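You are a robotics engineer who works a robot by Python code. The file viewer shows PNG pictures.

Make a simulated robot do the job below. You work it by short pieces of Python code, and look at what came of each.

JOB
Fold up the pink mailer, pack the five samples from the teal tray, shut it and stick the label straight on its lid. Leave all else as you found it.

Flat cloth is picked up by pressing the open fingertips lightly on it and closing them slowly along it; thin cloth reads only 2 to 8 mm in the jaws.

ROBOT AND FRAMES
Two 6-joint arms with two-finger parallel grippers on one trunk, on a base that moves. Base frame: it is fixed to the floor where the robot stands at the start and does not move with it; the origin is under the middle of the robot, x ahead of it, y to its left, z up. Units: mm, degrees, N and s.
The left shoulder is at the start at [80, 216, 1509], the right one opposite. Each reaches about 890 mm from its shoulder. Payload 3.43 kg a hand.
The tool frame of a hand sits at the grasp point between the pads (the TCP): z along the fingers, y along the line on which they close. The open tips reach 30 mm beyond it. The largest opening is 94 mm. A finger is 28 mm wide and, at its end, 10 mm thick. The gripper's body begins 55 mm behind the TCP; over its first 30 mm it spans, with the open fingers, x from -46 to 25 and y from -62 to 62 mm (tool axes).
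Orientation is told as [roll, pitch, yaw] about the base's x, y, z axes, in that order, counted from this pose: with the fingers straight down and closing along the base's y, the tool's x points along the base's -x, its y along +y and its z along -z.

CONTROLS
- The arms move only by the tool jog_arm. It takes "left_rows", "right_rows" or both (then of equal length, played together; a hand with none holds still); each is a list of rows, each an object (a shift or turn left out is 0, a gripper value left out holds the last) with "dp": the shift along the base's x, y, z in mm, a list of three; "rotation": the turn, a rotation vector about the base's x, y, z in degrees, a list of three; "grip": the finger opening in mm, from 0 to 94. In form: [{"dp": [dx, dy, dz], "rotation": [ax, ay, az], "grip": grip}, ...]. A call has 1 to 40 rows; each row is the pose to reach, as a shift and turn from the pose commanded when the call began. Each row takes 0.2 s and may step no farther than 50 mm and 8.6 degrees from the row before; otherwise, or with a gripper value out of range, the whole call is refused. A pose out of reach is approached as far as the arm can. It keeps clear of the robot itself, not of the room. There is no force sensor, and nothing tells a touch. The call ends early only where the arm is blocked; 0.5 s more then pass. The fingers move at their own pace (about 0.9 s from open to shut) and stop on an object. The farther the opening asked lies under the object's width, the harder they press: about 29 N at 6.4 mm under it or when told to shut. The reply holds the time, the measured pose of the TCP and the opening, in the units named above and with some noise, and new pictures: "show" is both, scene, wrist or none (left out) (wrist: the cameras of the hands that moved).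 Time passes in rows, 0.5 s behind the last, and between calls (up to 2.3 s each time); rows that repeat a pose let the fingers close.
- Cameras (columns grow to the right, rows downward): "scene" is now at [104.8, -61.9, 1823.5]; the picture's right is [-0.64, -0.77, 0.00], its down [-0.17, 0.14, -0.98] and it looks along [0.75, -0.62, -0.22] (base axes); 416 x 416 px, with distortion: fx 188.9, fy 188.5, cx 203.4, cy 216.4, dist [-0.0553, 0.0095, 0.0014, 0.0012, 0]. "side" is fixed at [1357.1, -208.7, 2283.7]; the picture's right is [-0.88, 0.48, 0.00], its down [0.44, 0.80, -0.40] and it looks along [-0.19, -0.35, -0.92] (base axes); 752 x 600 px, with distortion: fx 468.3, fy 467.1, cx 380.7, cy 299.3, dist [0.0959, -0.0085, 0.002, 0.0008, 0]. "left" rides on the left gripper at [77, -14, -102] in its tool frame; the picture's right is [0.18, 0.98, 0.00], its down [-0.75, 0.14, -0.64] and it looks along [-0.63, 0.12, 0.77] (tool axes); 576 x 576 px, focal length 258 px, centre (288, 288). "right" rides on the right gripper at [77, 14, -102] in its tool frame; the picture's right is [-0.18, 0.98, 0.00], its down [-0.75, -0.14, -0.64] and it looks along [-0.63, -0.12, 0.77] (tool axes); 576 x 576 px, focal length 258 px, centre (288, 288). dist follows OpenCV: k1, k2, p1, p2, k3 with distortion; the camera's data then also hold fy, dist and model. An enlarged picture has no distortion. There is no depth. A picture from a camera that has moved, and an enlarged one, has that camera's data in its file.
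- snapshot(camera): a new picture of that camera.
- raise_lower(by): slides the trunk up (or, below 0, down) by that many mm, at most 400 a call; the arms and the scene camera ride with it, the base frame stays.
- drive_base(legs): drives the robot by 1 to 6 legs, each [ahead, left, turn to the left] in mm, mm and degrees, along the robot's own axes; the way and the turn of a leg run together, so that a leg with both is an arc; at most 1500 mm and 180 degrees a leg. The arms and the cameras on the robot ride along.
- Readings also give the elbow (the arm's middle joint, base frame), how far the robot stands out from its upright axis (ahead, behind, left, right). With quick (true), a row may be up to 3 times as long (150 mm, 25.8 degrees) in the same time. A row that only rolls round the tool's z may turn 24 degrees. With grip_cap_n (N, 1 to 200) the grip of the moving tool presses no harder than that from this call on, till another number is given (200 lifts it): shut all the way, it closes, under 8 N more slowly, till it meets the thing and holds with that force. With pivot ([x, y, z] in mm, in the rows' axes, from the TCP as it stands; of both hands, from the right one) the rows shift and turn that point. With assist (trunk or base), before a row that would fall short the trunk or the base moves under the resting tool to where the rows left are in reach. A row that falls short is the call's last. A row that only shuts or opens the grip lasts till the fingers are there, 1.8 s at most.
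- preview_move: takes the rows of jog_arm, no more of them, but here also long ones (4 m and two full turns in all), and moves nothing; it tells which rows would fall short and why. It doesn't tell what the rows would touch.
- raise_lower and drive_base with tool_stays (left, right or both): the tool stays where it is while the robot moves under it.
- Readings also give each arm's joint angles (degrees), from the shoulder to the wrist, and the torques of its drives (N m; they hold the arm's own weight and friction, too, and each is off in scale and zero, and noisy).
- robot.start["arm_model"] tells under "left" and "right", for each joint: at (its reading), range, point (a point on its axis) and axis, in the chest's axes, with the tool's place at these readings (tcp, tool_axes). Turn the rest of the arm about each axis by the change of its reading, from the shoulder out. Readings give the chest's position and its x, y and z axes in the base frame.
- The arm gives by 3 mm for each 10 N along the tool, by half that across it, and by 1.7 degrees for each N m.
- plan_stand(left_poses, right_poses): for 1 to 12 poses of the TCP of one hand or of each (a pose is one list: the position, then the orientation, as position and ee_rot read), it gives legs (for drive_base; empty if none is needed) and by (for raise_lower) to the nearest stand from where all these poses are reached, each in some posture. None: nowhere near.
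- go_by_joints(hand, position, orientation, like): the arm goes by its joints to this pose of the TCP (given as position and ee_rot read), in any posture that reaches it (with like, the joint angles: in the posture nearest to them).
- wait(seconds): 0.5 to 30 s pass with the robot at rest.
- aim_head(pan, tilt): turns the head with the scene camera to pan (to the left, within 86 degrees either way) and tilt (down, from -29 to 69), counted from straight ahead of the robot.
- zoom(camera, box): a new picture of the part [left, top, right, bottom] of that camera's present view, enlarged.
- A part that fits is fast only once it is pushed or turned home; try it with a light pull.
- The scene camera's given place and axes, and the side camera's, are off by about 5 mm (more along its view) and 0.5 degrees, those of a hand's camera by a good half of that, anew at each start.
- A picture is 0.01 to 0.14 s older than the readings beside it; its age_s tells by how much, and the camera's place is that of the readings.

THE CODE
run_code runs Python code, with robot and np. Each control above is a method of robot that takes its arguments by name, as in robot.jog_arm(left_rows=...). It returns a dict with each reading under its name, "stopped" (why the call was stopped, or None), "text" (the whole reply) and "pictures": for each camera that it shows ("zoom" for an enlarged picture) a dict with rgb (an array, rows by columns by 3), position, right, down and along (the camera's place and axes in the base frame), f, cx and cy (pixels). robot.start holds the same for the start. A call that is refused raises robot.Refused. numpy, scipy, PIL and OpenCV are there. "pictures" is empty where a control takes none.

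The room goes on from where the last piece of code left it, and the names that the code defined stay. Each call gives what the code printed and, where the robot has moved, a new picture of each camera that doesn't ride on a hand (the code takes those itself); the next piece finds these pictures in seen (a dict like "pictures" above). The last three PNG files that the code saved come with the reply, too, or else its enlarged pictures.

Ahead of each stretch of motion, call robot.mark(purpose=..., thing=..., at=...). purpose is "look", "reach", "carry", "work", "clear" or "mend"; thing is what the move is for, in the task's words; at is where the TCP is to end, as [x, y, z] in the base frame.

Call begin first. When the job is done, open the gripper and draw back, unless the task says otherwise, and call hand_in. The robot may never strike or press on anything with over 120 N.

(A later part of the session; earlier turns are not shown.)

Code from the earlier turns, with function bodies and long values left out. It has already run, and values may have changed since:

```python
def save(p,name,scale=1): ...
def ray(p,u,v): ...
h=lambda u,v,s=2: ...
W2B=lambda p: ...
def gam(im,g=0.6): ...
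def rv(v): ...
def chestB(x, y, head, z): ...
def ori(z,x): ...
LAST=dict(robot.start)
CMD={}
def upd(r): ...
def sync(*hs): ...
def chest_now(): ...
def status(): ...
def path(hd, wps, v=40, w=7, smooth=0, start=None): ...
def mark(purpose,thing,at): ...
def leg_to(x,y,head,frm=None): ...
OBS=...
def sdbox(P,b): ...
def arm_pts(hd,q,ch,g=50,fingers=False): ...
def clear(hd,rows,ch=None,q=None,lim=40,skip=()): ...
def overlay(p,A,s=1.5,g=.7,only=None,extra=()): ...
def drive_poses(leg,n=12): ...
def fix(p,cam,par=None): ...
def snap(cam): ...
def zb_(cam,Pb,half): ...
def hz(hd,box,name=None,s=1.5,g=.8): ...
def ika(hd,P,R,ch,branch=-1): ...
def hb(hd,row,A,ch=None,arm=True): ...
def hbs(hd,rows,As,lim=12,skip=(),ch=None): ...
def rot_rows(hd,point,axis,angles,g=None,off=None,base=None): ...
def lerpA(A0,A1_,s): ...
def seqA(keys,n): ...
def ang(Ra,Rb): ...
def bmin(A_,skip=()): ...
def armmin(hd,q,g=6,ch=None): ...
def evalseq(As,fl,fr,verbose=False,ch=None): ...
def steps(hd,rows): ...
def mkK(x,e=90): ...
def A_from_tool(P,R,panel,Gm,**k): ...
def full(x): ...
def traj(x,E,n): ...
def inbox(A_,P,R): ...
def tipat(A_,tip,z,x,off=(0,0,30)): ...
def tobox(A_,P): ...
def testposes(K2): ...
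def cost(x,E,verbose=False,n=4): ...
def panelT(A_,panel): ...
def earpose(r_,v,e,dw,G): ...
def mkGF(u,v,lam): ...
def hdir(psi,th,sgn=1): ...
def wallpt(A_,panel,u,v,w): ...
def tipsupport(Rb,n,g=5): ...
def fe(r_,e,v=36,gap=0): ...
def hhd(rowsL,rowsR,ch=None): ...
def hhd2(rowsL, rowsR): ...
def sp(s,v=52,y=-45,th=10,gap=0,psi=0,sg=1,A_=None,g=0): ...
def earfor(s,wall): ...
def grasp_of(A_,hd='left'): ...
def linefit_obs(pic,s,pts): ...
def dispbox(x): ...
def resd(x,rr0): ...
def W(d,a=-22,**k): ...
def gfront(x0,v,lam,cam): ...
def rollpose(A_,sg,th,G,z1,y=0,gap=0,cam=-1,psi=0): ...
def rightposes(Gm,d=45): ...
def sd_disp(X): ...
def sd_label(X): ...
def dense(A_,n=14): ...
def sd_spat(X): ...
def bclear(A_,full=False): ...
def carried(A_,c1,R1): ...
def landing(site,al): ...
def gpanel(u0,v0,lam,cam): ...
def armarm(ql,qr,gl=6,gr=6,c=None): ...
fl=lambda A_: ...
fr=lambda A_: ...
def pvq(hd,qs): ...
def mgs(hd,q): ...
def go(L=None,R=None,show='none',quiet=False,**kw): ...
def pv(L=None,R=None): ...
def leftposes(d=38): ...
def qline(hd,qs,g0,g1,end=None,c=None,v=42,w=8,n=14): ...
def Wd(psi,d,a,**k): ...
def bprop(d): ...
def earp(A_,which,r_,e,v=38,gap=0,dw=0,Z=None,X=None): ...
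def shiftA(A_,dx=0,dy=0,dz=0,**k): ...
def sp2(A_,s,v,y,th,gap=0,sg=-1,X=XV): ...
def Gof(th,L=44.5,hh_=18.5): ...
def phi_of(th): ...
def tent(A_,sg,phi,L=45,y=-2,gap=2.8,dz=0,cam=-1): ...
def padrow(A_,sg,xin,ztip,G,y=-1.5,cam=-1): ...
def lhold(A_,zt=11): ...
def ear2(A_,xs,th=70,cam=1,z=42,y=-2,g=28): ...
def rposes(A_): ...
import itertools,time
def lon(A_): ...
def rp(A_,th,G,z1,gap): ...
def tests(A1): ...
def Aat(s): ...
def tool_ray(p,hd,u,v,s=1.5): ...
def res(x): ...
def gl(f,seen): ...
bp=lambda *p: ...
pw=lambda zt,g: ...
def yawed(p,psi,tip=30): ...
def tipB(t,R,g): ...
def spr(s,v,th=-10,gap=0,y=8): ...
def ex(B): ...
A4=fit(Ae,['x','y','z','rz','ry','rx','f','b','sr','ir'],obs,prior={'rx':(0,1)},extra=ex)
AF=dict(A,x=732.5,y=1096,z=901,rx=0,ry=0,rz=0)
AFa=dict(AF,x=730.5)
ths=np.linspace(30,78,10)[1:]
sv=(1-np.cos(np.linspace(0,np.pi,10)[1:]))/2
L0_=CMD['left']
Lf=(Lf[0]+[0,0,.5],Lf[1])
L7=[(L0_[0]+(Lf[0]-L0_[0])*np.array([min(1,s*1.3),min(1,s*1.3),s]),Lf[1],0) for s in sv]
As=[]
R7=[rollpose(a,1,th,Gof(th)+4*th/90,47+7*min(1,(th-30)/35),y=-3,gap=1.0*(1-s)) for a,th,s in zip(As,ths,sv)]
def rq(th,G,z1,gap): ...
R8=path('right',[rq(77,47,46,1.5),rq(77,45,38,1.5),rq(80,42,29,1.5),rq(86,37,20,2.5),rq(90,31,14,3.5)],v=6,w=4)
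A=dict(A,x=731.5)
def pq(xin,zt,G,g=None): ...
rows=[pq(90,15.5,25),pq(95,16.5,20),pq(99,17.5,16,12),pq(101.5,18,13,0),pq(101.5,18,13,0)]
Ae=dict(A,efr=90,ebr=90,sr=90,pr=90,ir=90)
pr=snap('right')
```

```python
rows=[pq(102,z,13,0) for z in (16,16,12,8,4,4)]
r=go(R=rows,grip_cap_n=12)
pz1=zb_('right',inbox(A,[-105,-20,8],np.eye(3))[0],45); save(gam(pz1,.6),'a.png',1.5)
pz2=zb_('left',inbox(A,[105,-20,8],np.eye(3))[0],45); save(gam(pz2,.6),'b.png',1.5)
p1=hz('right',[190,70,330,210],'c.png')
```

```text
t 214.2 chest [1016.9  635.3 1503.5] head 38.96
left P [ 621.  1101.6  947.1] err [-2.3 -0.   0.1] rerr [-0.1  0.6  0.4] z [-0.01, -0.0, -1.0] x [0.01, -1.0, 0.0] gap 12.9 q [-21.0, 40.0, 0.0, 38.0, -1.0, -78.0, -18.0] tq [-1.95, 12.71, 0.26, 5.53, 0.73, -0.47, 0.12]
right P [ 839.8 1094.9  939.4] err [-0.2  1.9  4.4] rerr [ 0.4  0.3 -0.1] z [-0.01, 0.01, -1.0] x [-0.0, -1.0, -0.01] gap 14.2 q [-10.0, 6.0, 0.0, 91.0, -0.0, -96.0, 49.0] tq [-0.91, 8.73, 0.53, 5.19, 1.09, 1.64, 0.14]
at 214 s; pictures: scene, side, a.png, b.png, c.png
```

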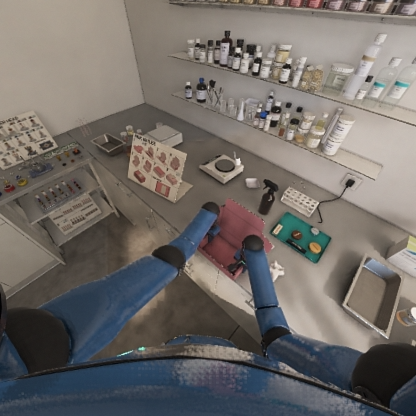

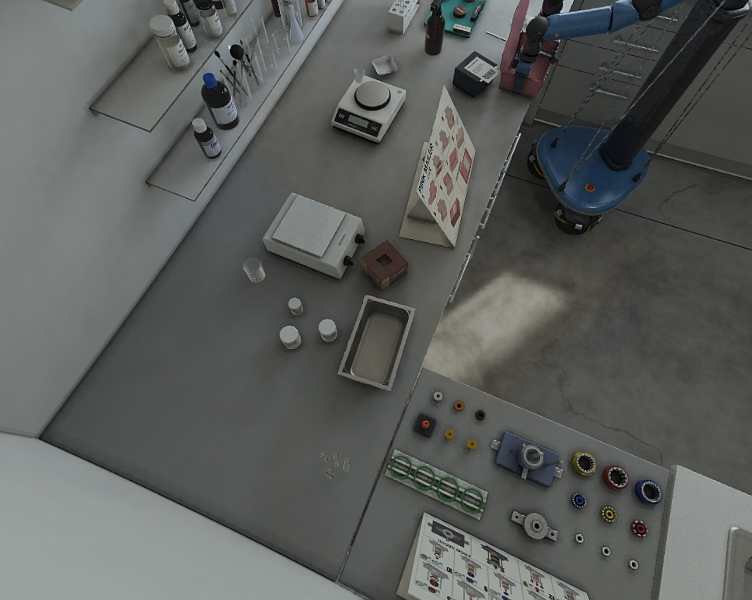

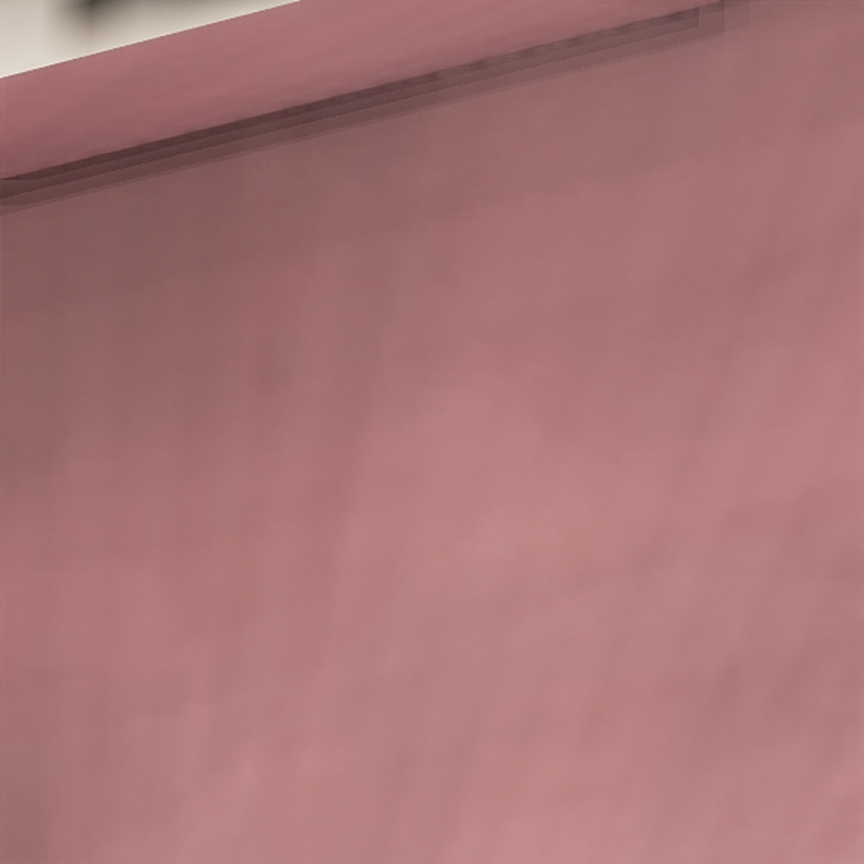

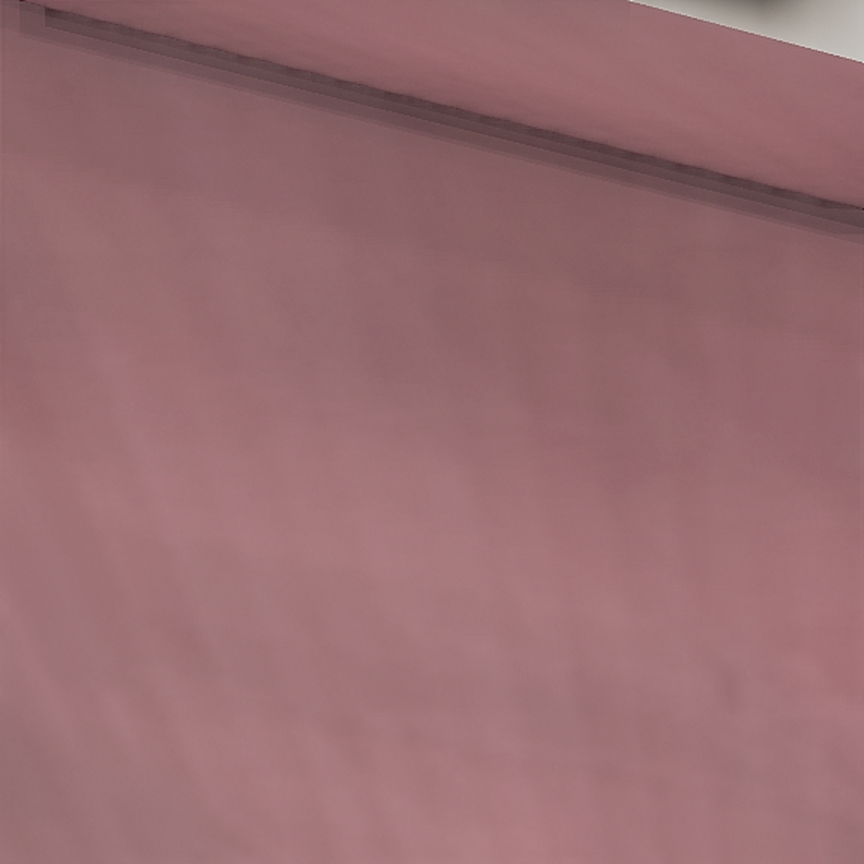

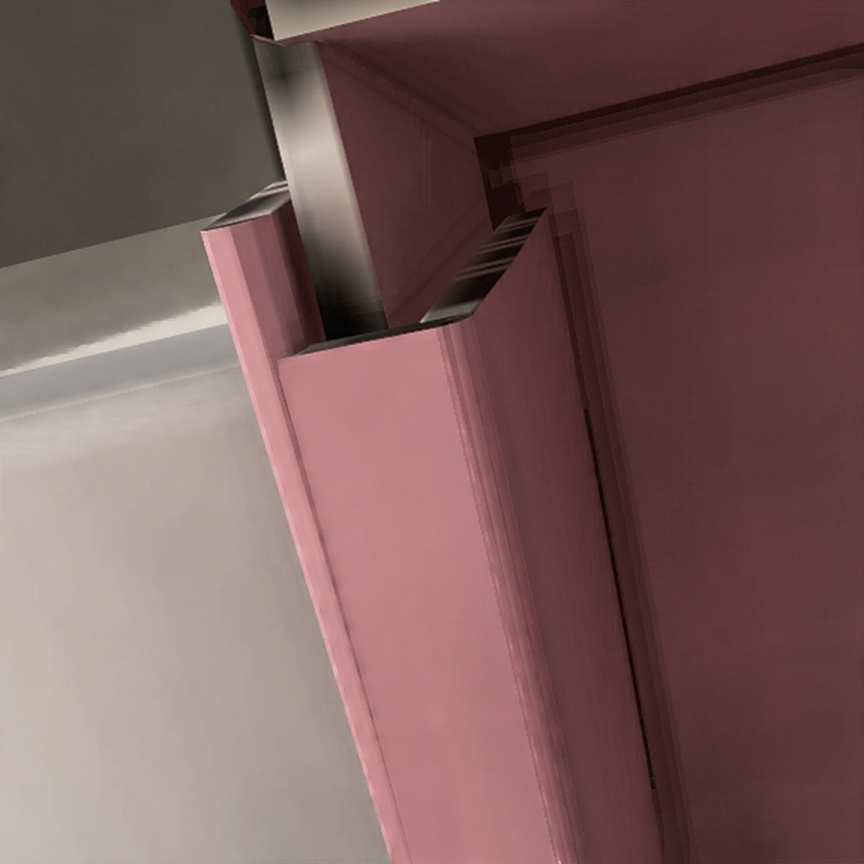

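```python
A=dict(A,x=730.6,y=1096,sr=90,pr=90,ir=90,efr=90,ebr=90,sl=90)
def top(sg,y,dx):
    f=lambda xin,zt,G:(lambda p:(p[0]+[dx,0,0],p[1],G))(padrow(A,sg,xin,zt,G,y=y))
    return [f(98.3,14,22),f(98.3,14,22),f(98.3,45,22),f(99,74,22),f(104,82,22),f(108,80,22),f(108,74,22),f(108,69.5,22),f(108,69.5,22),f(108,78,22),f(108,90,22)]
LT=top(-1,4,1.0); RT=top(1,-2,0)
clear('left',LT,lim=15); clear('right',RT,lim=15)
if pv(LT,RT):
    mark('work','tops of the side walls of the pink mailer',RT[8][0])
    r=go(L=LT[:9],R=RT[:9],grip_cap_n=200)
    pr=snap('right'); pl=snap('left'); save(overlay(pr,A,1.5,only=['base','front']),'b.png'); save(overlay(pl,A,1.5,only=['base','front']),'a.png')
    pz=zb_('scene',inbox(A,[-100,0,30],np.eye(3))[0],60); save(gam(pz,.7),'c.png',2)
```

```text
left n 11 ikerr 0.0 jump 10 min [-21.  37.   0.  37.   0. -94. -19.] max [-20.  40.   0.  57.   0. -78. -18.] end [-20.  37.   0.  57.   0. -94. -19.]
  clearances {}
right n 11 ikerr 0.0 jump 6 min [  -9.    6.    0.   91.    0. -111.   48.] max [ -9.   7.   0. 105.   0. -97.  48.] end [  -9.    6.    0.  105.    0. -111.   48.]
  clearances {}
  preview: every row is in reach
t 216.1 chest [1018.2  635.2 1502.7] head 38.96
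left P [ 612.2 1102.  1004.8] err [-0.4  2.   4.3] rerr [-0.   1.   0.3] z [-0.02, -0.0, -1.0] x [0.01, -1.0, 0.0] gap 21.7 q [-20.0, 38.0, 0.0, 53.0, -1.0, -91.0, -19.0] tq [-0.34, 10.4, -0.03, 3.84, 0.02, -0.06, 0.14]
right P [ 849.  1095.8 1004.8] err [-0.6  1.8  4.3] rerr [ 0.2  0.7 -0.2] z [-0.01, 0.0, -1.0] x [-0.0, -1.0, -0.0] gap 22.3 q [-8.0, 6.0, 0.0, 102.0, 0.0, -107.0, 48.0] tq [0.03, 8.99, 0.68, 7.46, 0.05, -0.15, 0.11]
at 216 s; pictures: scene, side, b.png, a.png, c.png
```

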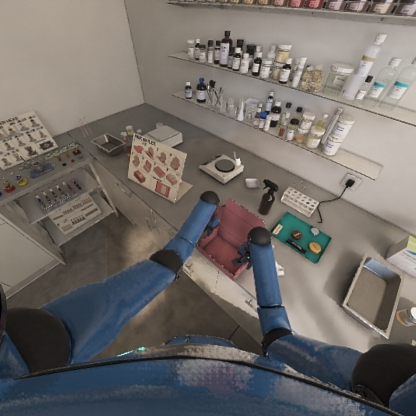

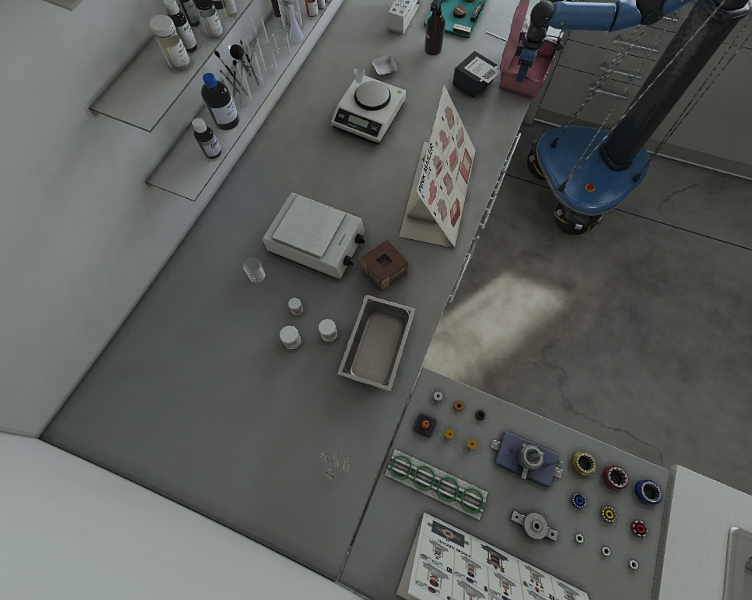

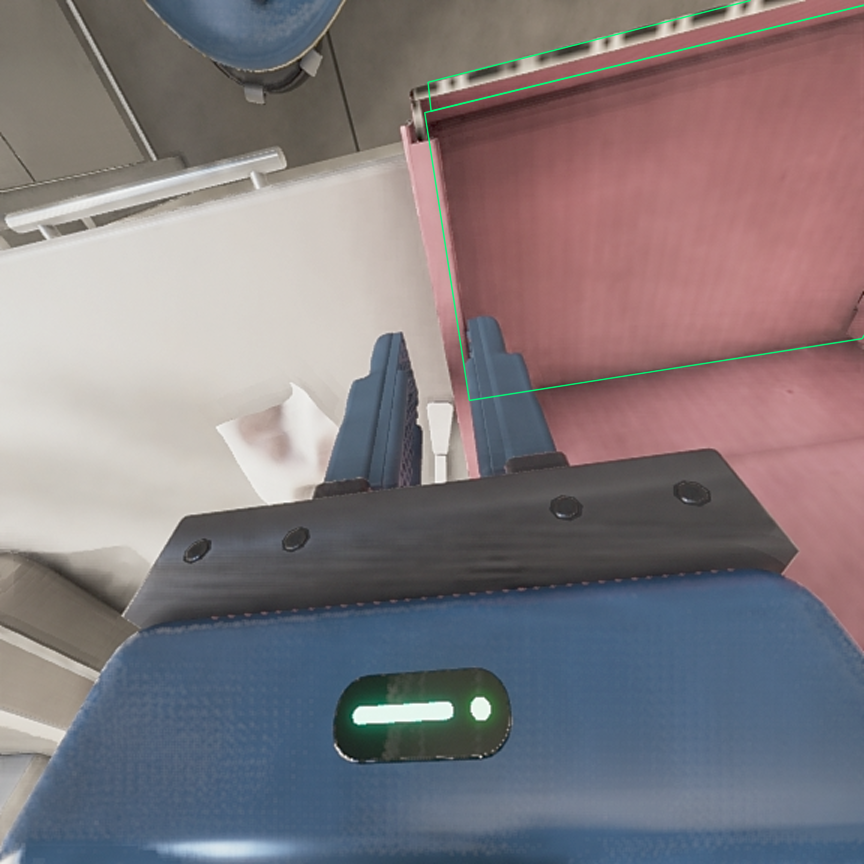

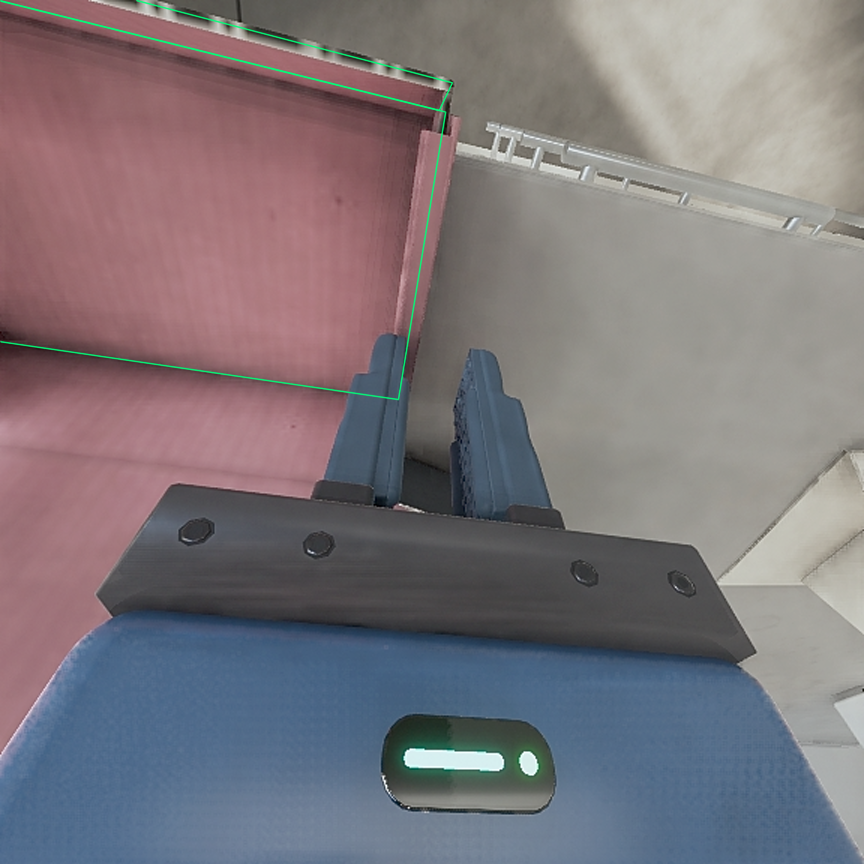

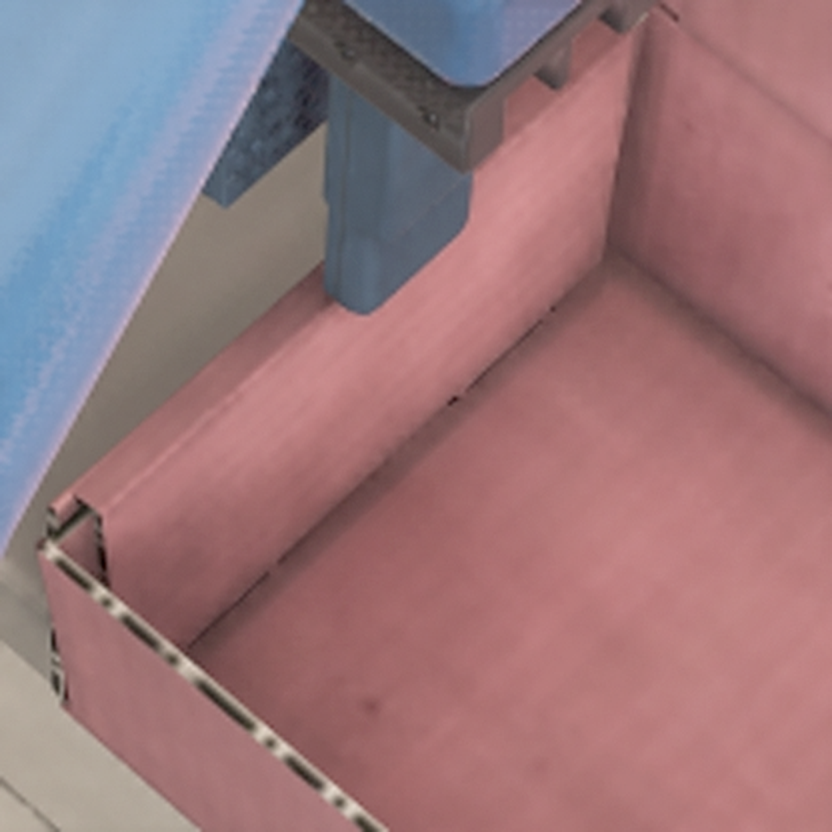

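```python
t1=zb_('scene',[955,1470,915],170); save(gam(t1,.8),'a.png',2)
t2=zb_('side',[940,1470,915],150); save(gam(t2,.55),'b.png',1.3)
```

```text
at 216 s; pictures: a.png, b.png
```

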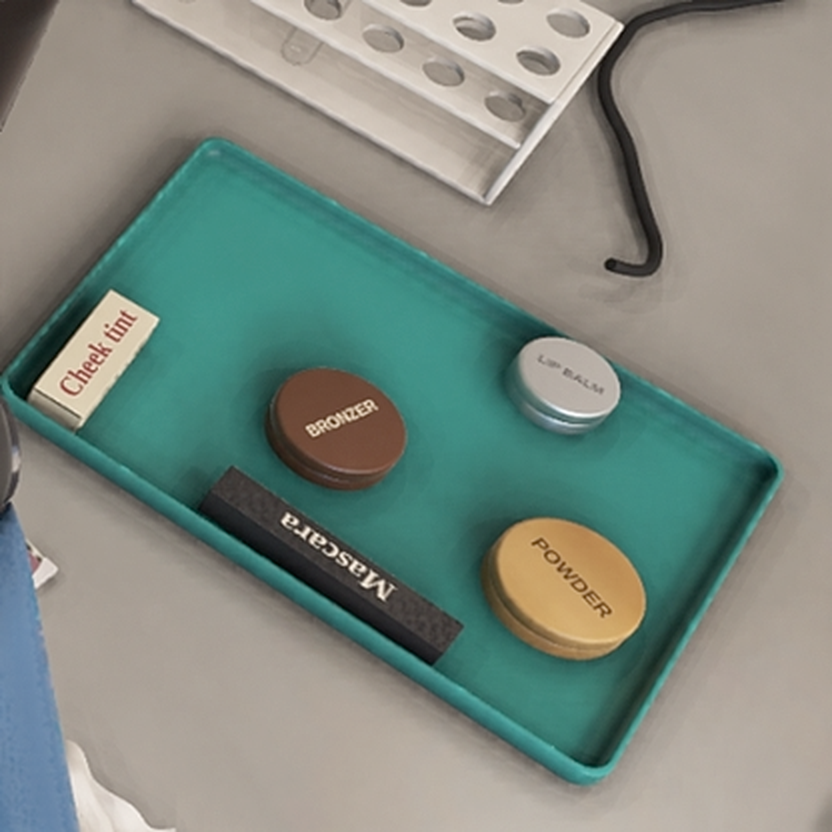

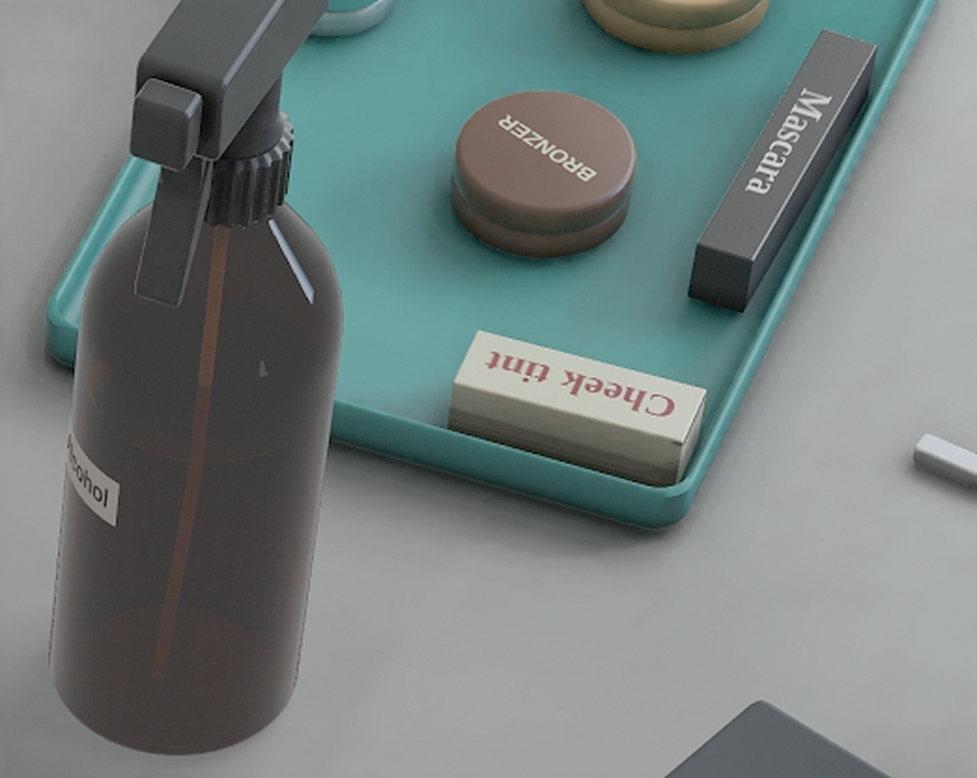

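```python
def tri2(p,a,sa,q,b,sb):
    o1,d1=ray(p,*h(*a,sa)); o2,d2=ray(q,*h(*b,sb)); M=np.stack([d1,-d2],1); t=np.linalg.lstsq(M,o2-o1,rcond=None)[0]
    X1,X2=o1+d1*t[0],o2+d2*t[1]; return W2B((X1+X2)/2).round(1),round(float(np.linalg.norm(X1-X2)),1)
def atz(p,u,v,s,z):
    o,d=ray(p,*h(u,v,s)); return W2B(o+d*(z-o[2])/d[2]).round(1)
for n,a,b in [('tint BL',(111,290),(453,381)),('tint BR',(159,319),(478,331)),('tint FR',(82,418),(705,389)),('tint FL',(33,388),(682,444)),
              ('masc BL',(232,466),(695,245)),('masc FL',(211,494),(754,260)),('masc BR',(463,626),(823,30)),('masc FR',(443,655),(878,44)),
              ('bronz',(339,423),(546,149)),('tray FL',(6,380),(682,492)),('tray BL',(215,141),(50,315))]:
    print(n,tri2(t1,a,2,t2,b,1.3))
print('masc bottom',[atz(t2,*uv,1.3,903) for uv in((688,297),(742,311))])
for z in (918,922,926):
    print(z,'powder',atz(t1,570,581,2,z),'balm',atz(t1,568,375,2,z), 'dia',[np.linalg.norm(atz(t1,*a,2,z)-atz(t1,*b,2,z)).round(1) for a,b in(((494,570),(646,592)),((517,371),(620,381)),((271,415),(407,430)))])
print('tray',[atz(t1,*uv,2,916) for uv in((6,380),(215,141),(780,468),(598,774))])
```

```text
tint BL (array([ 833.8, 1441.5,  919. ]), 1.1)
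tint BR (array([ 857.1, 1442.2,  918.7]), 0.7)
tint FR (array([ 859.6, 1372.8,  918.8]), 1.6)
tint FL (array([ 836.2, 1371.8,  918.3]), 1.1)
masc BL (array([ 917.6, 1396.1,  918.1]), 1.1)
masc FL (array([ 918. , 1377.8,  918.1]), 1.7)
masc BR (array([1021.5, 1391.8,  918.5]), 0.8)
masc FR (array([1021.6, 1374.3,  918.6]), 1.6)
bronz (array([ 940.4, 1450.1,  916.7]), 2.8)
tray FL (array([ 824.6, 1368.1,  914.1]), 2.7)
tray BL (array([ 823.6, 1562.1,  910.6]), 2.3)
masc bottom [array([ 916.6, 1395.5,  903. ]), array([ 917.2, 1378.9,  903. ])]
918 powder [1043.9 1441.8  918. ] balm [1000.4 1540.1  918. ] dia [np.float64(59.5), np.float64(43.5), np.float64(56.7)]
922 powder [1043.4 1438.3  922. ] balm [1000.2 1536.1  922. ] dia [np.float64(59.2), np.float64(43.2), np.float64(56.4)]
926 powder [1042.9 1434.8  926. ] balm [ 999.9 1532.1  926. ] dia [np.float64(58.9), np.float64(43.0), np.float64(56.1)]
tray [array([ 825.1, 1368.4,  916. ]), array([ 824.2, 1555.1,  916. ]), array([1085.6, 1558.7,  916. ]), array([1087.6, 1368.8,  916. ])]
at 216 s; pictures: none, as the robot has not moved
```

```python
def hR(psi,lam,cam=-1):
    """fingers lean lam toward azimuth psi (0=+Y, 90=-X); cam=-1: camera on the trailing (robot) side"""
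    d=rv([0,0,psi])@[0,1,0]; l=np.radians(lam); z=d*np.sin(l)+np.array([0,0,-np.cos(l)]); x=(d*np.cos(l)+np.array([0,0,np.sin(l)]))*cam
    return ori(z,x)
def tp(tip,R,g): return (np.array(tip,float)-R[:,2]*30,R,g)
SM={'tint':(846.7,1407),'masc':(969.7,1385),'bronz':(940,1450),'powder':(1044,1442),'balm':(1000,1539)}
for X0 in (750,790):
  for z in (1300,1340,1380,1420,1460):
    c=chestB(X0,775,0,z); o={}
    for k,p in SM.items():
        for lam in range(0,41,5):
            P_,R_,_=tp([*p,908],hR(0,lam),0); q=ika('right',P_,R_,c)
            if mgs('right',q)>2: o[k]=lam;break
    pl_={}
    for bx,by in((-55,30),(0,-20),(55,30)):
      for zt in (8,100):
        for lam in range(0,51,5):
            P_,R_,_=tp([730.6+bx,1096+by,901+zt],hR(60,lam),0); q=ika('right',P_,R_,c)
            if mgs('right',q)>2: pl_[(bx,zt)]=(lam,round(q[0]));break
    print(X0,z,o,pl_)
```

```text
750 1300 {'tint': 5, 'masc': 10, 'bronz': 0, 'powder': 0, 'balm': 10} {(-55, 8): (25, -43), (-55, 100): (40, -39), (0, 8): (25, -41), (55, 8): (25, -23)}
750 1340 {'tint': 0, 'masc': 5, 'bronz': 0, 'powder': 0, 'balm': 10} {(-55, 8): (15, -45), (-55, 100): (30, -42), (0, 8): (15, -44), (55, 8): (20, -26)}
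750 1380 {'tint': 0, 'masc': 0, 'bronz': 0, 'powder': 0, 'balm': 15} {(-55, 8): (10, -45), (-55, 100): (25, -43), (0, 8): (10, -45), (0, 100): (25, -41), (55, 8): (10, -30), (55, 100): (30, -20)}
750 1420 {'tint': 0, 'masc': 0, 'bronz': 0, 'powder': 0, 'balm': 20} {(-55, 8): (0, -47), (-55, 100): (20, -44), (0, 8): (0, -47), (0, 100): (20, -42), (55, 8): (0, -34), (55, 100): (20, -26)}
750 1460 {'tint': 0, 'masc': 0, 'bronz': 0, 'powder': 0, 'balm': 25} {(-55, 8): (0, -47), (-55, 100): (10, -45), (0, 8): (0, -47), (0, 100): (10, -45), (55, 8): (0, -34), (55, 100): (15, -28)}
790 1300 {'tint': 0, 'masc': 10, 'bronz': 0, 'powder': 0, 'balm': 10} {(-55, 8): (20, -48), (-55, 100): (35, -46), (0, 8): (25, -48), (55, 8): (25, -31)}
790 1340 {'tint': 0, 'masc': 0, 'bronz': 0, 'powder': 0, 'balm': 10} {(-55, 8): (15, -49), (-55, 100): (30, -47), (0, 8): (15, -49), (0, 100): (30, -47), (55, 8): (15, -35)}
790 1380 {'tint': 0, 'masc': 0, 'bronz': 0, 'powder': 0, 'balm': 15} {(-55, 8): (5, -50), (-55, 100): (25, -48), (0, 8): (10, -50), (0, 100): (25, -48), (55, 8): (10, -36), (55, 100): (25, -31)}
790 1420 {'tint': 0, 'masc': 0, 'bronz': 0, 'powder': 0, 'balm': 20} {(-55, 8): (0, -51), (-55, 100): (15, -49), (0, 8): (0, -51), (0, 100): (20, -49), (55, 8): (0, -39), (55, 100): (20, -33)}
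790 1460 {'tint': 0, 'masc': 0, 'bronz': 0, 'powder': 0, 'balm': 25} {(-55, 8): (0, -51), (-55, 100): (10, -50), (0, 8): (0, -51), (0, 100): (10, -50), (55, 8): (0, -39), (55, 100): (10, -36)}
at 216 s; pictures: none, as the robot has not moved
```

```python
from scipy.optimize import minimize
SH={'tint':('b',11.7,34.8),'masc':('b',9,52),'bronz':('d',28),'powder':('d',29.8),'balm':('d',21.8)}
LAM={'tint':10,'masc':10,'bronz':12,'powder':12,'balm':21}
def outline(k,c,psi):
    s=SH[k]
    if s[0]=='d': a=np.linspace(0,2*np.pi,24,endpoint=False); return np.c_[np.cos(a),np.sin(a)]*s[1]+c
    u=np.linspace(-1,1,7); P=np.vstack([np.c_[u*0+sg,u] for sg in(-1,1)]+[np.c_[u,u*0+sg] for sg in(-1,1)])*[s[1],s[2]]
    return P@rv([0,0,psi])[:2,:2].T+c
def sd2(k,c,psi,P):
    s=SH[k]; Q=(P-c)@rv([0,0,psi])[:2,:2]
    if s[0]=='d': return np.linalg.norm(Q,axis=1)-s[1]
    d=np.abs(Q)-[s[1],s[2]]; return np.linalg.norm(np.maximum(d,0),axis=1)+np.minimum(d.max(1),0)
def margins(x,order):
    out=[]; pos={k:(x[3*i:3*i+2],x[3*i+2]) for i,k in enumerate(order)}
    for i,k in enumerate(order):
        c,psi=pos[k]; O=outline(k,c,psi); w=SH[k][1]; Rz=rv([0,0,psi])[:2,:2]; tl=np.tan(np.radians(LAM[k]))
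        F=np.array([(sg*(w+a),b) for sg in(-1,1) for a in(0,7,14) for b in(-16,-7,0,7,13)])@Rz.T+c
        Ft=np.array([(sg*(w+21),b-65*tl) for sg in(-1,1) for b in(-15,15)])@Rz.T+c
        Bd=np.array([(sg*62,24-88*tl) for sg in(-1,1)]+[(sg*17,46-88*tl) for sg in(-1,1)])@Rz.T+c
        out+=[96-np.abs(O[:,0]).max(),O[:,1].min()+60,72-O[:,1].max(),104-np.abs(F[:,0]).max(),70-np.abs(F[:,1]).max(),104-np.abs(Ft[:,0]).max(),75-np.abs(Ft[:,1]).max(),79-Bd[:,1].max()]
        for j in order[:i]: out+=[sd2(j,*pos[j],O).min()+1,sd2(j,*pos[j],F).min()]
    return np.array(out)
rng=np.random.default_rng(0); best=[]
t0=time.time()
for order in (['powder','bronz','balm','masc','tint'],['masc','powder','bronz','balm','tint'],['masc','balm','powder','bronz','tint'],['masc','tint','powder','bronz','balm']):
  for it in range(10):
    x0=np.ravel([[rng.uniform(-60,60),rng.uniform(-35,35),{'masc':90,'tint':rng.choice([0,90])}.get(k,rng.uniform(10,80))] for k in order])
    bn=[b for i,k in enumerate(order) for b in((-75,80),(-50,50),(x0[3*i+2],)*2 if k in('masc','tint') else (0,90))]+[(-50,30)]
    s_=minimize(lambda z:-z[-1],np.r_[x0,-20],constraints={'type':'ineq','fun':lambda z:margins(z[:-1],order)-z[-1]},bounds=bn,method='SLSQP',options={'maxiter':40})
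    best.append((round(margins(s_.x[:-1],order).min(),1),order,s_.x[:-1].reshape(-1,3).round().tolist()))
    if time.time()-t0>100: break
best.sort(key=lambda b:-b[0]); [print(b) for b in best[:8]]; print(time.time()-t0)
```

```text
(np.float64(-5.5), ['masc', 'balm', 'powder', 'bronz', 'tint'], [[45.0, -23.0, 90.0], [-14.0, -5.0, 55.0], [26.0, -26.0, 40.0], [-20.0, 1.0, 24.0], [76.0, -26.0, 0.0]])
(np.float64(-6.1), ['powder', 'bronz', 'balm', 'masc', 'tint'], [[-62.0, -6.0, 21.0], [-5.0, 45.0, 15.0], [-10.0, -35.0, 9.0], [17.0, -5.0, 90.0], [53.0, -7.0, 90.0]])
(np.float64(-6.2), ['powder', 'bronz', 'balm', 'masc', 'tint'], [[-46.0, 16.0, 75.0], [56.0, -28.0, 80.0], [55.0, -28.0, 78.0], [47.0, 21.0, 90.0], [36.0, 31.0, 0.0]])
(np.float64(-6.2), ['masc', 'tint', 'powder', 'bronz', 'balm'], [[-16.0, -5.0, 90.0], [-13.0, 32.0, 0.0], [57.0, -36.0, 4.0], [16.0, -7.0, 50.0], [15.0, -7.0, 61.0]])
(np.float64(-6.3), ['masc', 'balm', 'powder', 'bronz', 'tint'], [[-19.0, -14.0, 90.0], [-4.0, -12.0, 50.0], [56.0, -13.0, 7.0], [38.0, 42.0, 28.0], [-59.0, -1.0, 0.0]])
(np.float64(-6.6), ['masc', 'powder', 'bronz', 'balm', 'tint'], [[0.0, 18.0, 90.0], [45.0, 12.0, 31.0], [46.0, 7.0, 37.0], [-63.0, -5.0, 45.0], [-13.0, 9.0, 90.0]])
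(np.float64(-6.7), ['masc', 'balm', 'powder', 'bronz', 'tint'], [[8.0, 24.0, 90.0], [45.0, 25.0, 9.0], [-38.0, 22.0, 52.0], [-36.0, -28.0, 40.0], [38.0, -24.0, 0.0]])
(np.float64(-7.1), ['masc', 'powder', 'bronz', 'balm', 'tint'], [[-45.0, 15.0, 90.0], [40.0, 20.0, 44.0], [51.0, -29.0, 26.0], [-45.0, 7.0, 33.0], [-15.0, 37.0, 0.0]])
51.80098080635071
at 216 s; pictures: none, as the robot has not moved
```

```python
cP=chestB(750,775,0,1503); cN=chest_now()
def toNow(P,R,cf,cn): M=cn[1]@cf[1].T; return cn[0]+M@(np.array(P)-cf[0]),M@R
RTf=tp([1075,1265,1035],hR(50,22),30); LTf=tp([455,1215,1105],hR(-10,38),22)
RTn=(*toNow(*RTf[:2],cP,cN),30); LTn=(*toNow(*LTf[:2],cP,cN),22)
for hd,p in(('right',RTn),('left',LTn)): q=ika(hd,p[0],p[1],cN); print(hd,p[0].round(),q.round(),mgs(hd,q))
Pr,Rr=CMD['right']; Pl,Rl=CMD['left']
RX=path('right',[(Pr+[6,-2,22],rv([4,4,0])@Rr,24,14),(Pr+[105,5,40],rv([0,0,35])@hR(25,14),28),RTn],v=38,w=8,smooth=.6)
LX=path('left',[(Pl+[-4,-8,28],Rl,22,14),(Pl+[-50,-90,85],hR(12,15),22),LTn],v=42,w=8,smooth=.6)
clear('right',RX); hbs('right',RX,A,lim=25); clear('left',LX); hbs('left',LX,A,lim=25); pv(LX,RX)
legs=[leg_to(752,690,0)]; print(legs)
wheels=np.array([[160,225],[160,-225]]); mn={}
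poses=drive_poses(legs[0],16)+[chestB(750,y,0,1503) for y in(720,750,775)]
for c in poses:
    fy=(c[0][:2]+wheels@c[1][:2,:2].T)[:,1].max()+75
    for hd,p in(('right',RTn),('left',LTn)):
        P_,R_=toNow(p[0],p[1],cN,c); q=ika(hd,P_,R_,c); Aa,ra,nm=arm_pts(hd,q,c,p[2],True)
        d=min(((sdbox(Aa,b)-ra).min(),k) for k,b in OBS.items()); e=min((v,k) for k,v in hb(hd,(P_,R_,p[2]),A,c).items())
        mn[hd]=min(mn.get(hd,(999,)),d); mn[hd+'b']=min(mn.get(hd+'b',(999,)),e)
    print(round(fy),end=' ')
print(mn)
```

```text
right [ 974. 1221. 1063.] [  27.    9.    0.  106.   23. -108.  -68.] 6.548644584601831
left [ 521.  776. 1129.] [ 26. -12.   0. 137.  21. -92. -29.] 20.53421447435403
right n 13 ikerr 0.0 jump 11 min [  -8.   -9.    0.  106.   -0. -108.  -68.] max [  27.    9.    0.  124.   23. -103.   47.] end [  27.    9.    0.  106.   23. -108.  -68.]
  clearances {}
   right to blank {('efr', 'fing'): (21.2, 0), ('ebr', 'fing'): (24.0, 0), ('sr', 'fing'): (11.1, 0), ('pr', 'fing'): (9.6, 0), ('ir', 'fing'): (9.6, 0)}
left n 11 ikerr 0.0 jump 13 min [ -19.  -12.    0.   56.    0. -102.  -29.] max [ 26.  37.   0. 137.  21. -92. -16.] end [ 26. -12.   0. 137.  21. -92. -29.]
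  clearances {}
   left to blank {('efl', 'fing'): (22.0, 0), ('ebl', 'fing'): (22.2, 0), ('sl', 'fing'): (11.4, 0), ('pl', 'fing'): (9.1, 0), ('il', 'fing'): (9.1, 0)}
  preview: every row is in reach
[[143.15150382165623, 237.29532377845044, -38.95580830730703]]
976 971 966 961 956 952 948 944 941 938 935 932 930 928 927 926 925 955 985 1010 {'right': (np.float64(96.58335623071966), 'tissue'), 'rightb': (np.float64(60.187443328670184), ('dr', 'fing')), 'left': (np.float64(83.98449234551865), 'card'), 'leftb': (np.float64(93.95441611829196), ('dl', 'fing'))}
at 216 s; pictures: scene, side
```

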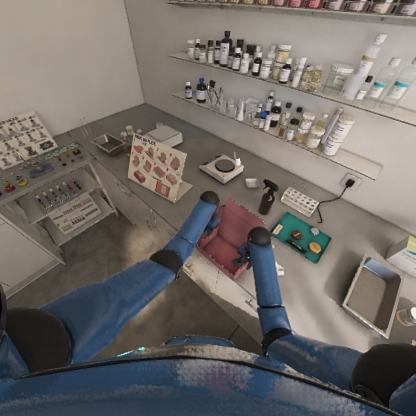

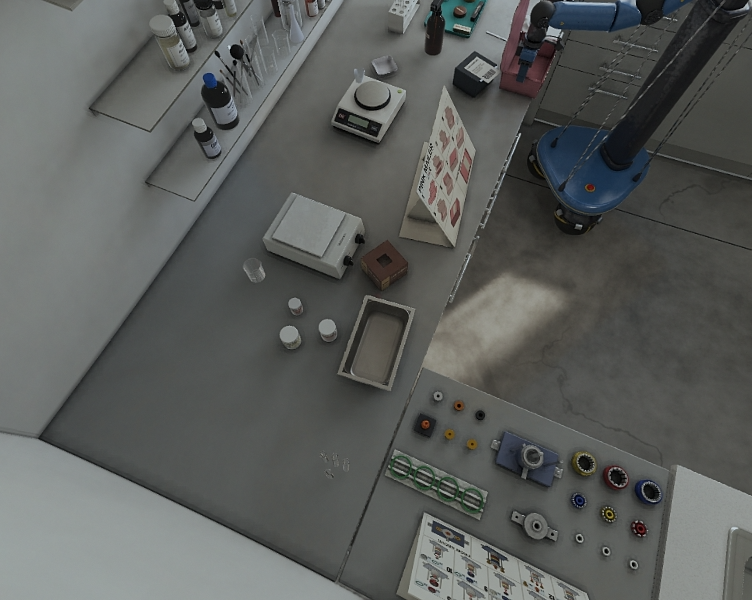

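```python
leg=leg_to(750,768,0); mn={}
for c in drive_poses(leg,16):
    print(round((c[0][:2]+wheels@c[1][:2,:2].T)[:,1].max()+75),end=' ')
    for hd,p in(('right',RTn),('left',LTn)):
        P_,R_=toNow(p[0],p[1],cN,c); q=ika(hd,P_,R_,c); Aa,ra,nm=arm_pts(hd,q,c,p[2],True)
        d=min(((sdbox(Aa,b)-ra).min(),k) for k,b in OBS.items()); e=min((v,k) for k,v in hb(hd,(P_,R_,p[2]),A,c).items())
        mn[hd]=min(mn.get(hd,(999,)),d); mn[hd+'b']=min(mn.get(hd+'b',(999,)),e)
print(mn)
if min(v[0] for v in mn.values())>35:
    mark('clear','side walls of the pink mailer',RX[-1][0]); r=go(L=LX,R=RX)
    if not r['stopped']:
        mark('reach','samples in the teal tray',[1075,1258,1060])
        r=upd(robot.drive_base(legs=[leg_to(750,768,0)])); print(r['stopped'])
        upd(robot.aim_head(pan=-12,tilt=56)); sync(); status()
```

```text
976 975 975 975 975 976 977 978 979 981 984 986 989 992 995 999 1003 {'right': (np.float64(96.55358418358671), 'tissue'), 'rightb': (np.float64(60.187443328670184), ('dr', 'fing')), 'left': (np.float64(82.11905806828004), 'card'), 'leftb': (np.float64(95.76130900318692), ('dl', 'fing'))}
t 219.7 chest [1017.2  637.  1502.9] head 38.96
left P [ 520.   774.6 1127.7] err [-0.9 -1.6 -1.3] rerr [-0.5  0.3  0.9] z [-0.31, 0.53, -0.79] x [0.39, -0.69, -0.61] gap 22.1 q [25.0, -13.0, 0.0, 137.0, 20.0, -91.0, -28.0] tq [0.18, 3.52, -0.08, 6.86, 0.22, 0.6, 0.12]
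right P [ 972.1 1224.4 1062.9] err [-1.7  3.3 -0.5] rerr [-0.4  0.2  0.3] z [-0.38, -0.0, -0.93] x [0.93, -0.01, -0.38] gap 30.1 q [27.0, 9.0, 0.0, 106.0, 23.0, -109.0, -68.0] tq [-0.02, 12.67, 0.45, 9.85, 0.33, 0.32, 0.11]
stopped in leg 1: the robot was blocked; the commanded pose is now the measured one
t 229.1 chest [ 770.2  754.7 1503.7] head 3.14
left P [ 449.  1159.  1127.3] err [0. 0. 0.] rerr [0. 0. 0.] z [0.06, 0.61, -0.79] x [-0.09, -0.79, -0.61] gap 22.1 q [25.0, -13.0, 0.0, 137.0, 20.0, -91.0, -28.0] tq [0.74, 3.09, -0.11, 6.91, 0.26, 0.62, 0.07]
right P [1078.4 1258.3 1063.9] err [0. 0. 0.] rerr [0. 0. 0.] z [-0.3, 0.21, -0.93] x [0.74, -0.56, -0.37] gap 30.1 q [26.0, 10.0, 0.0, 106.0, 23.0, -109.0, -68.0] tq [0.37, 13.09, 0.73, 9.39, 0.41, 0.23, 0.03]
at 229 s; pictures: scene, side
```

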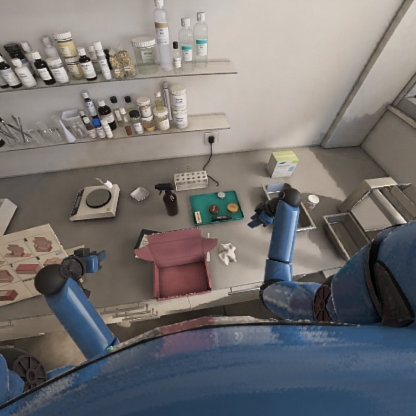

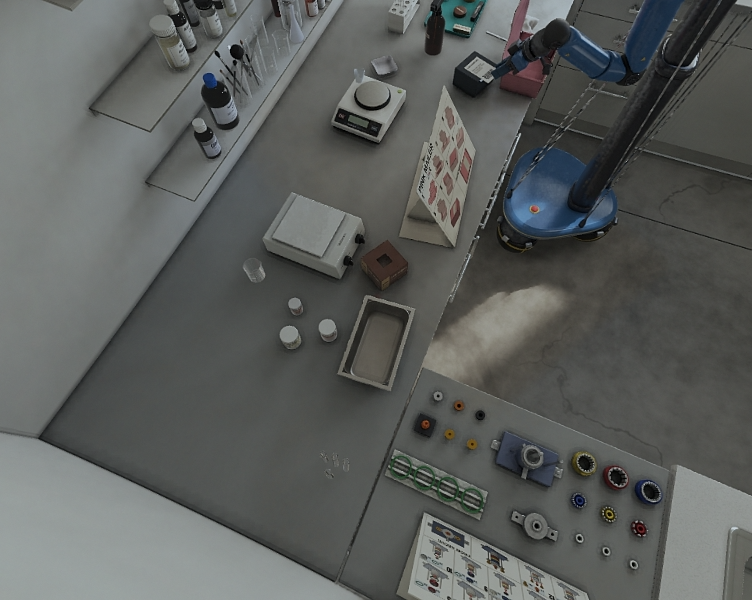

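```python
print(r['text'][:300]); print(LAST.get('stands out'))
p1=fix(robot.zoom(camera='side',box=[470,110,630,270])['pictures']['zoom'],'side'); save(gam(p1,.6),'a.png',1.3)
p2=fix(robot.zoom(camera='scene',box=[100,220,260,380])['pictures']['zoom'],'scene'); save(overlay(p2,A,2,only=['base','front','lid']),'b.png')
pl=snap('left'); save(gam(pl,.7),'c.png',1.5)
```

```text
time_s: 227.9
left_position: [354.1, -1191.6, 1126.8]
left_ee_rot: [0.7, -37.8, -58.7]
left_finger_gap: 22.1
left_joint angles: [25.1, -12.8, 0.0, 137.0, 19.7, -91.2, -28.0]
left_joint torques: [0.18, 3.54, 0.07, 6.7, 0.2, 0.54, 0.05]
left_elbow: [25.0, -968.9, 1139.4]
right_position: [-83.4, -1655.
[525.0, 404.0, 374.0, 452.0]
at 229 s; pictures: a.png, b.png, c.png
```

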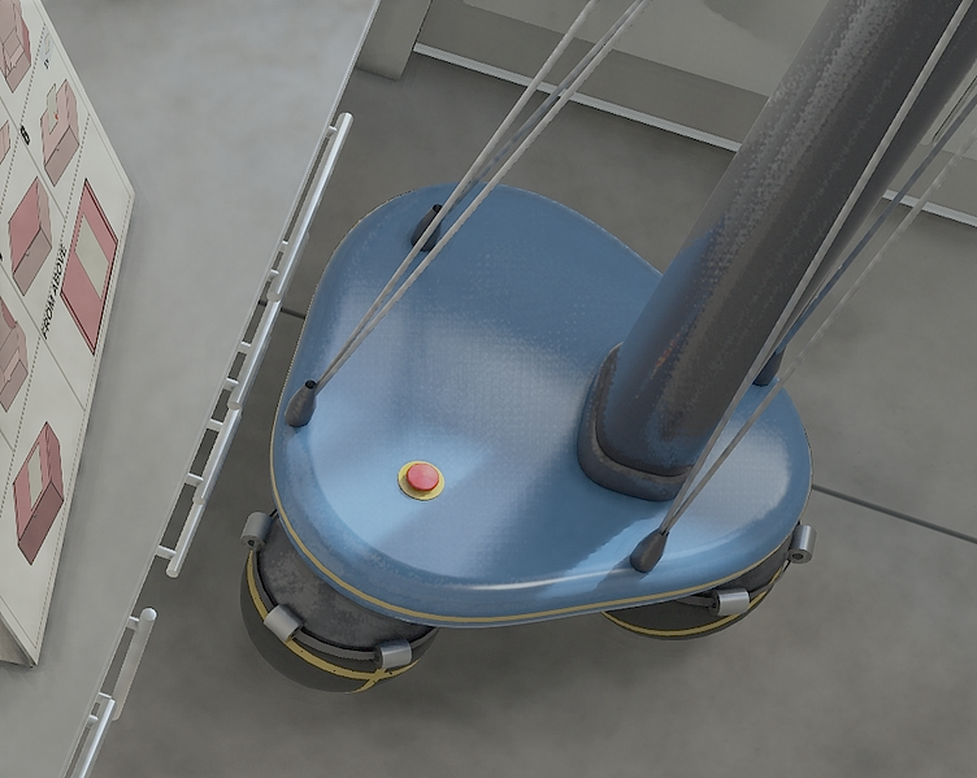

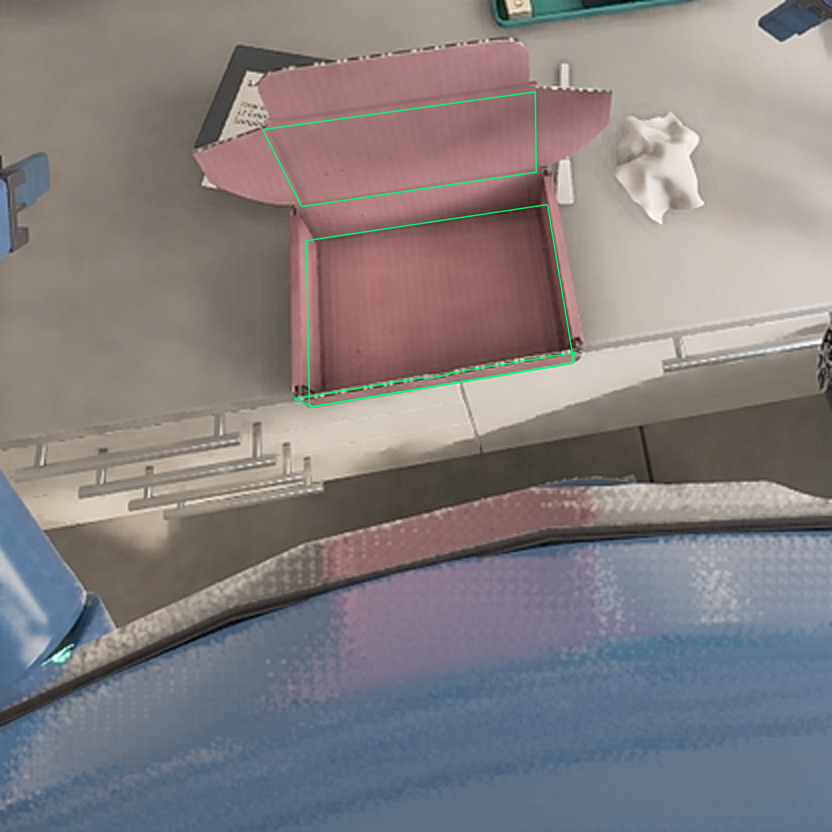

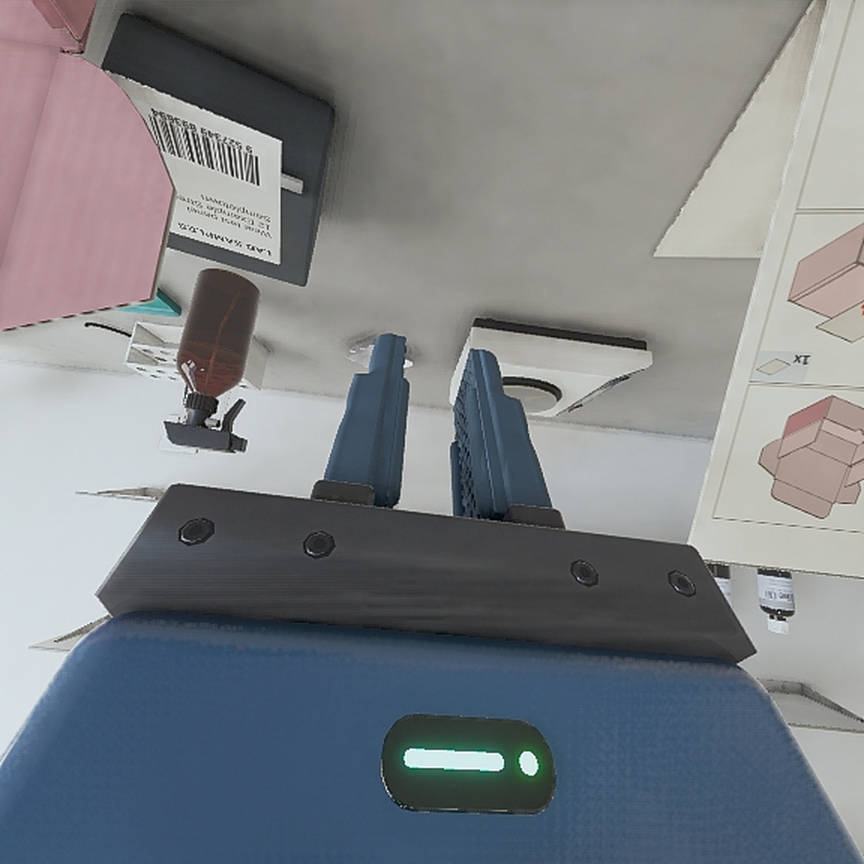

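```python
t3=zb_('scene',[955,1465,915],160); save(gam(t3,.8),'a.png',2.4)
pb=zb_('scene',inbox(A,[0,0,60],np.eye(3))[0],170); save(overlay(pb,A,2.4,only=['base','front','lid','tuck','dr','dl']),'b.png')
pr=snap('right'); save(gam(pr,.8),'c.png',1.5)
cc=chest_now()
for z in (1400,1420,1440,1460,1480):
    c=(np.array([*cc[0][:2],z]),cc[1]); o={}
    for k,p in SM.items():
        for lam in range(0,41,2):
            P_,R_,_=tp([*p,908],hR(0 if k!='masc' else 88,lam),0); q=ika('right',P_,R_,c)
            if mgs('right',q)>1: o[k]=lam;break
    print(z,o)
```

```text
1400 {'tint': 0, 'masc': 0, 'bronz': 0, 'powder': 0, 'balm': 18}
1420 {'tint': 0, 'masc': 0, 'bronz': 0, 'powder': 0, 'balm': 20}
1440 {'tint': 0, 'masc': 0, 'bronz': 0, 'powder': 0, 'balm': 24}
1460 {'tint': 0, 'masc': 0, 'bronz': 2, 'powder': 0, 'balm': 28}
1480 {'tint': 0, 'masc': 0, 'bronz': 4, 'powder': 4, 'balm': 34}
at 229 s; pictures: a.png, b.png, c.png
```

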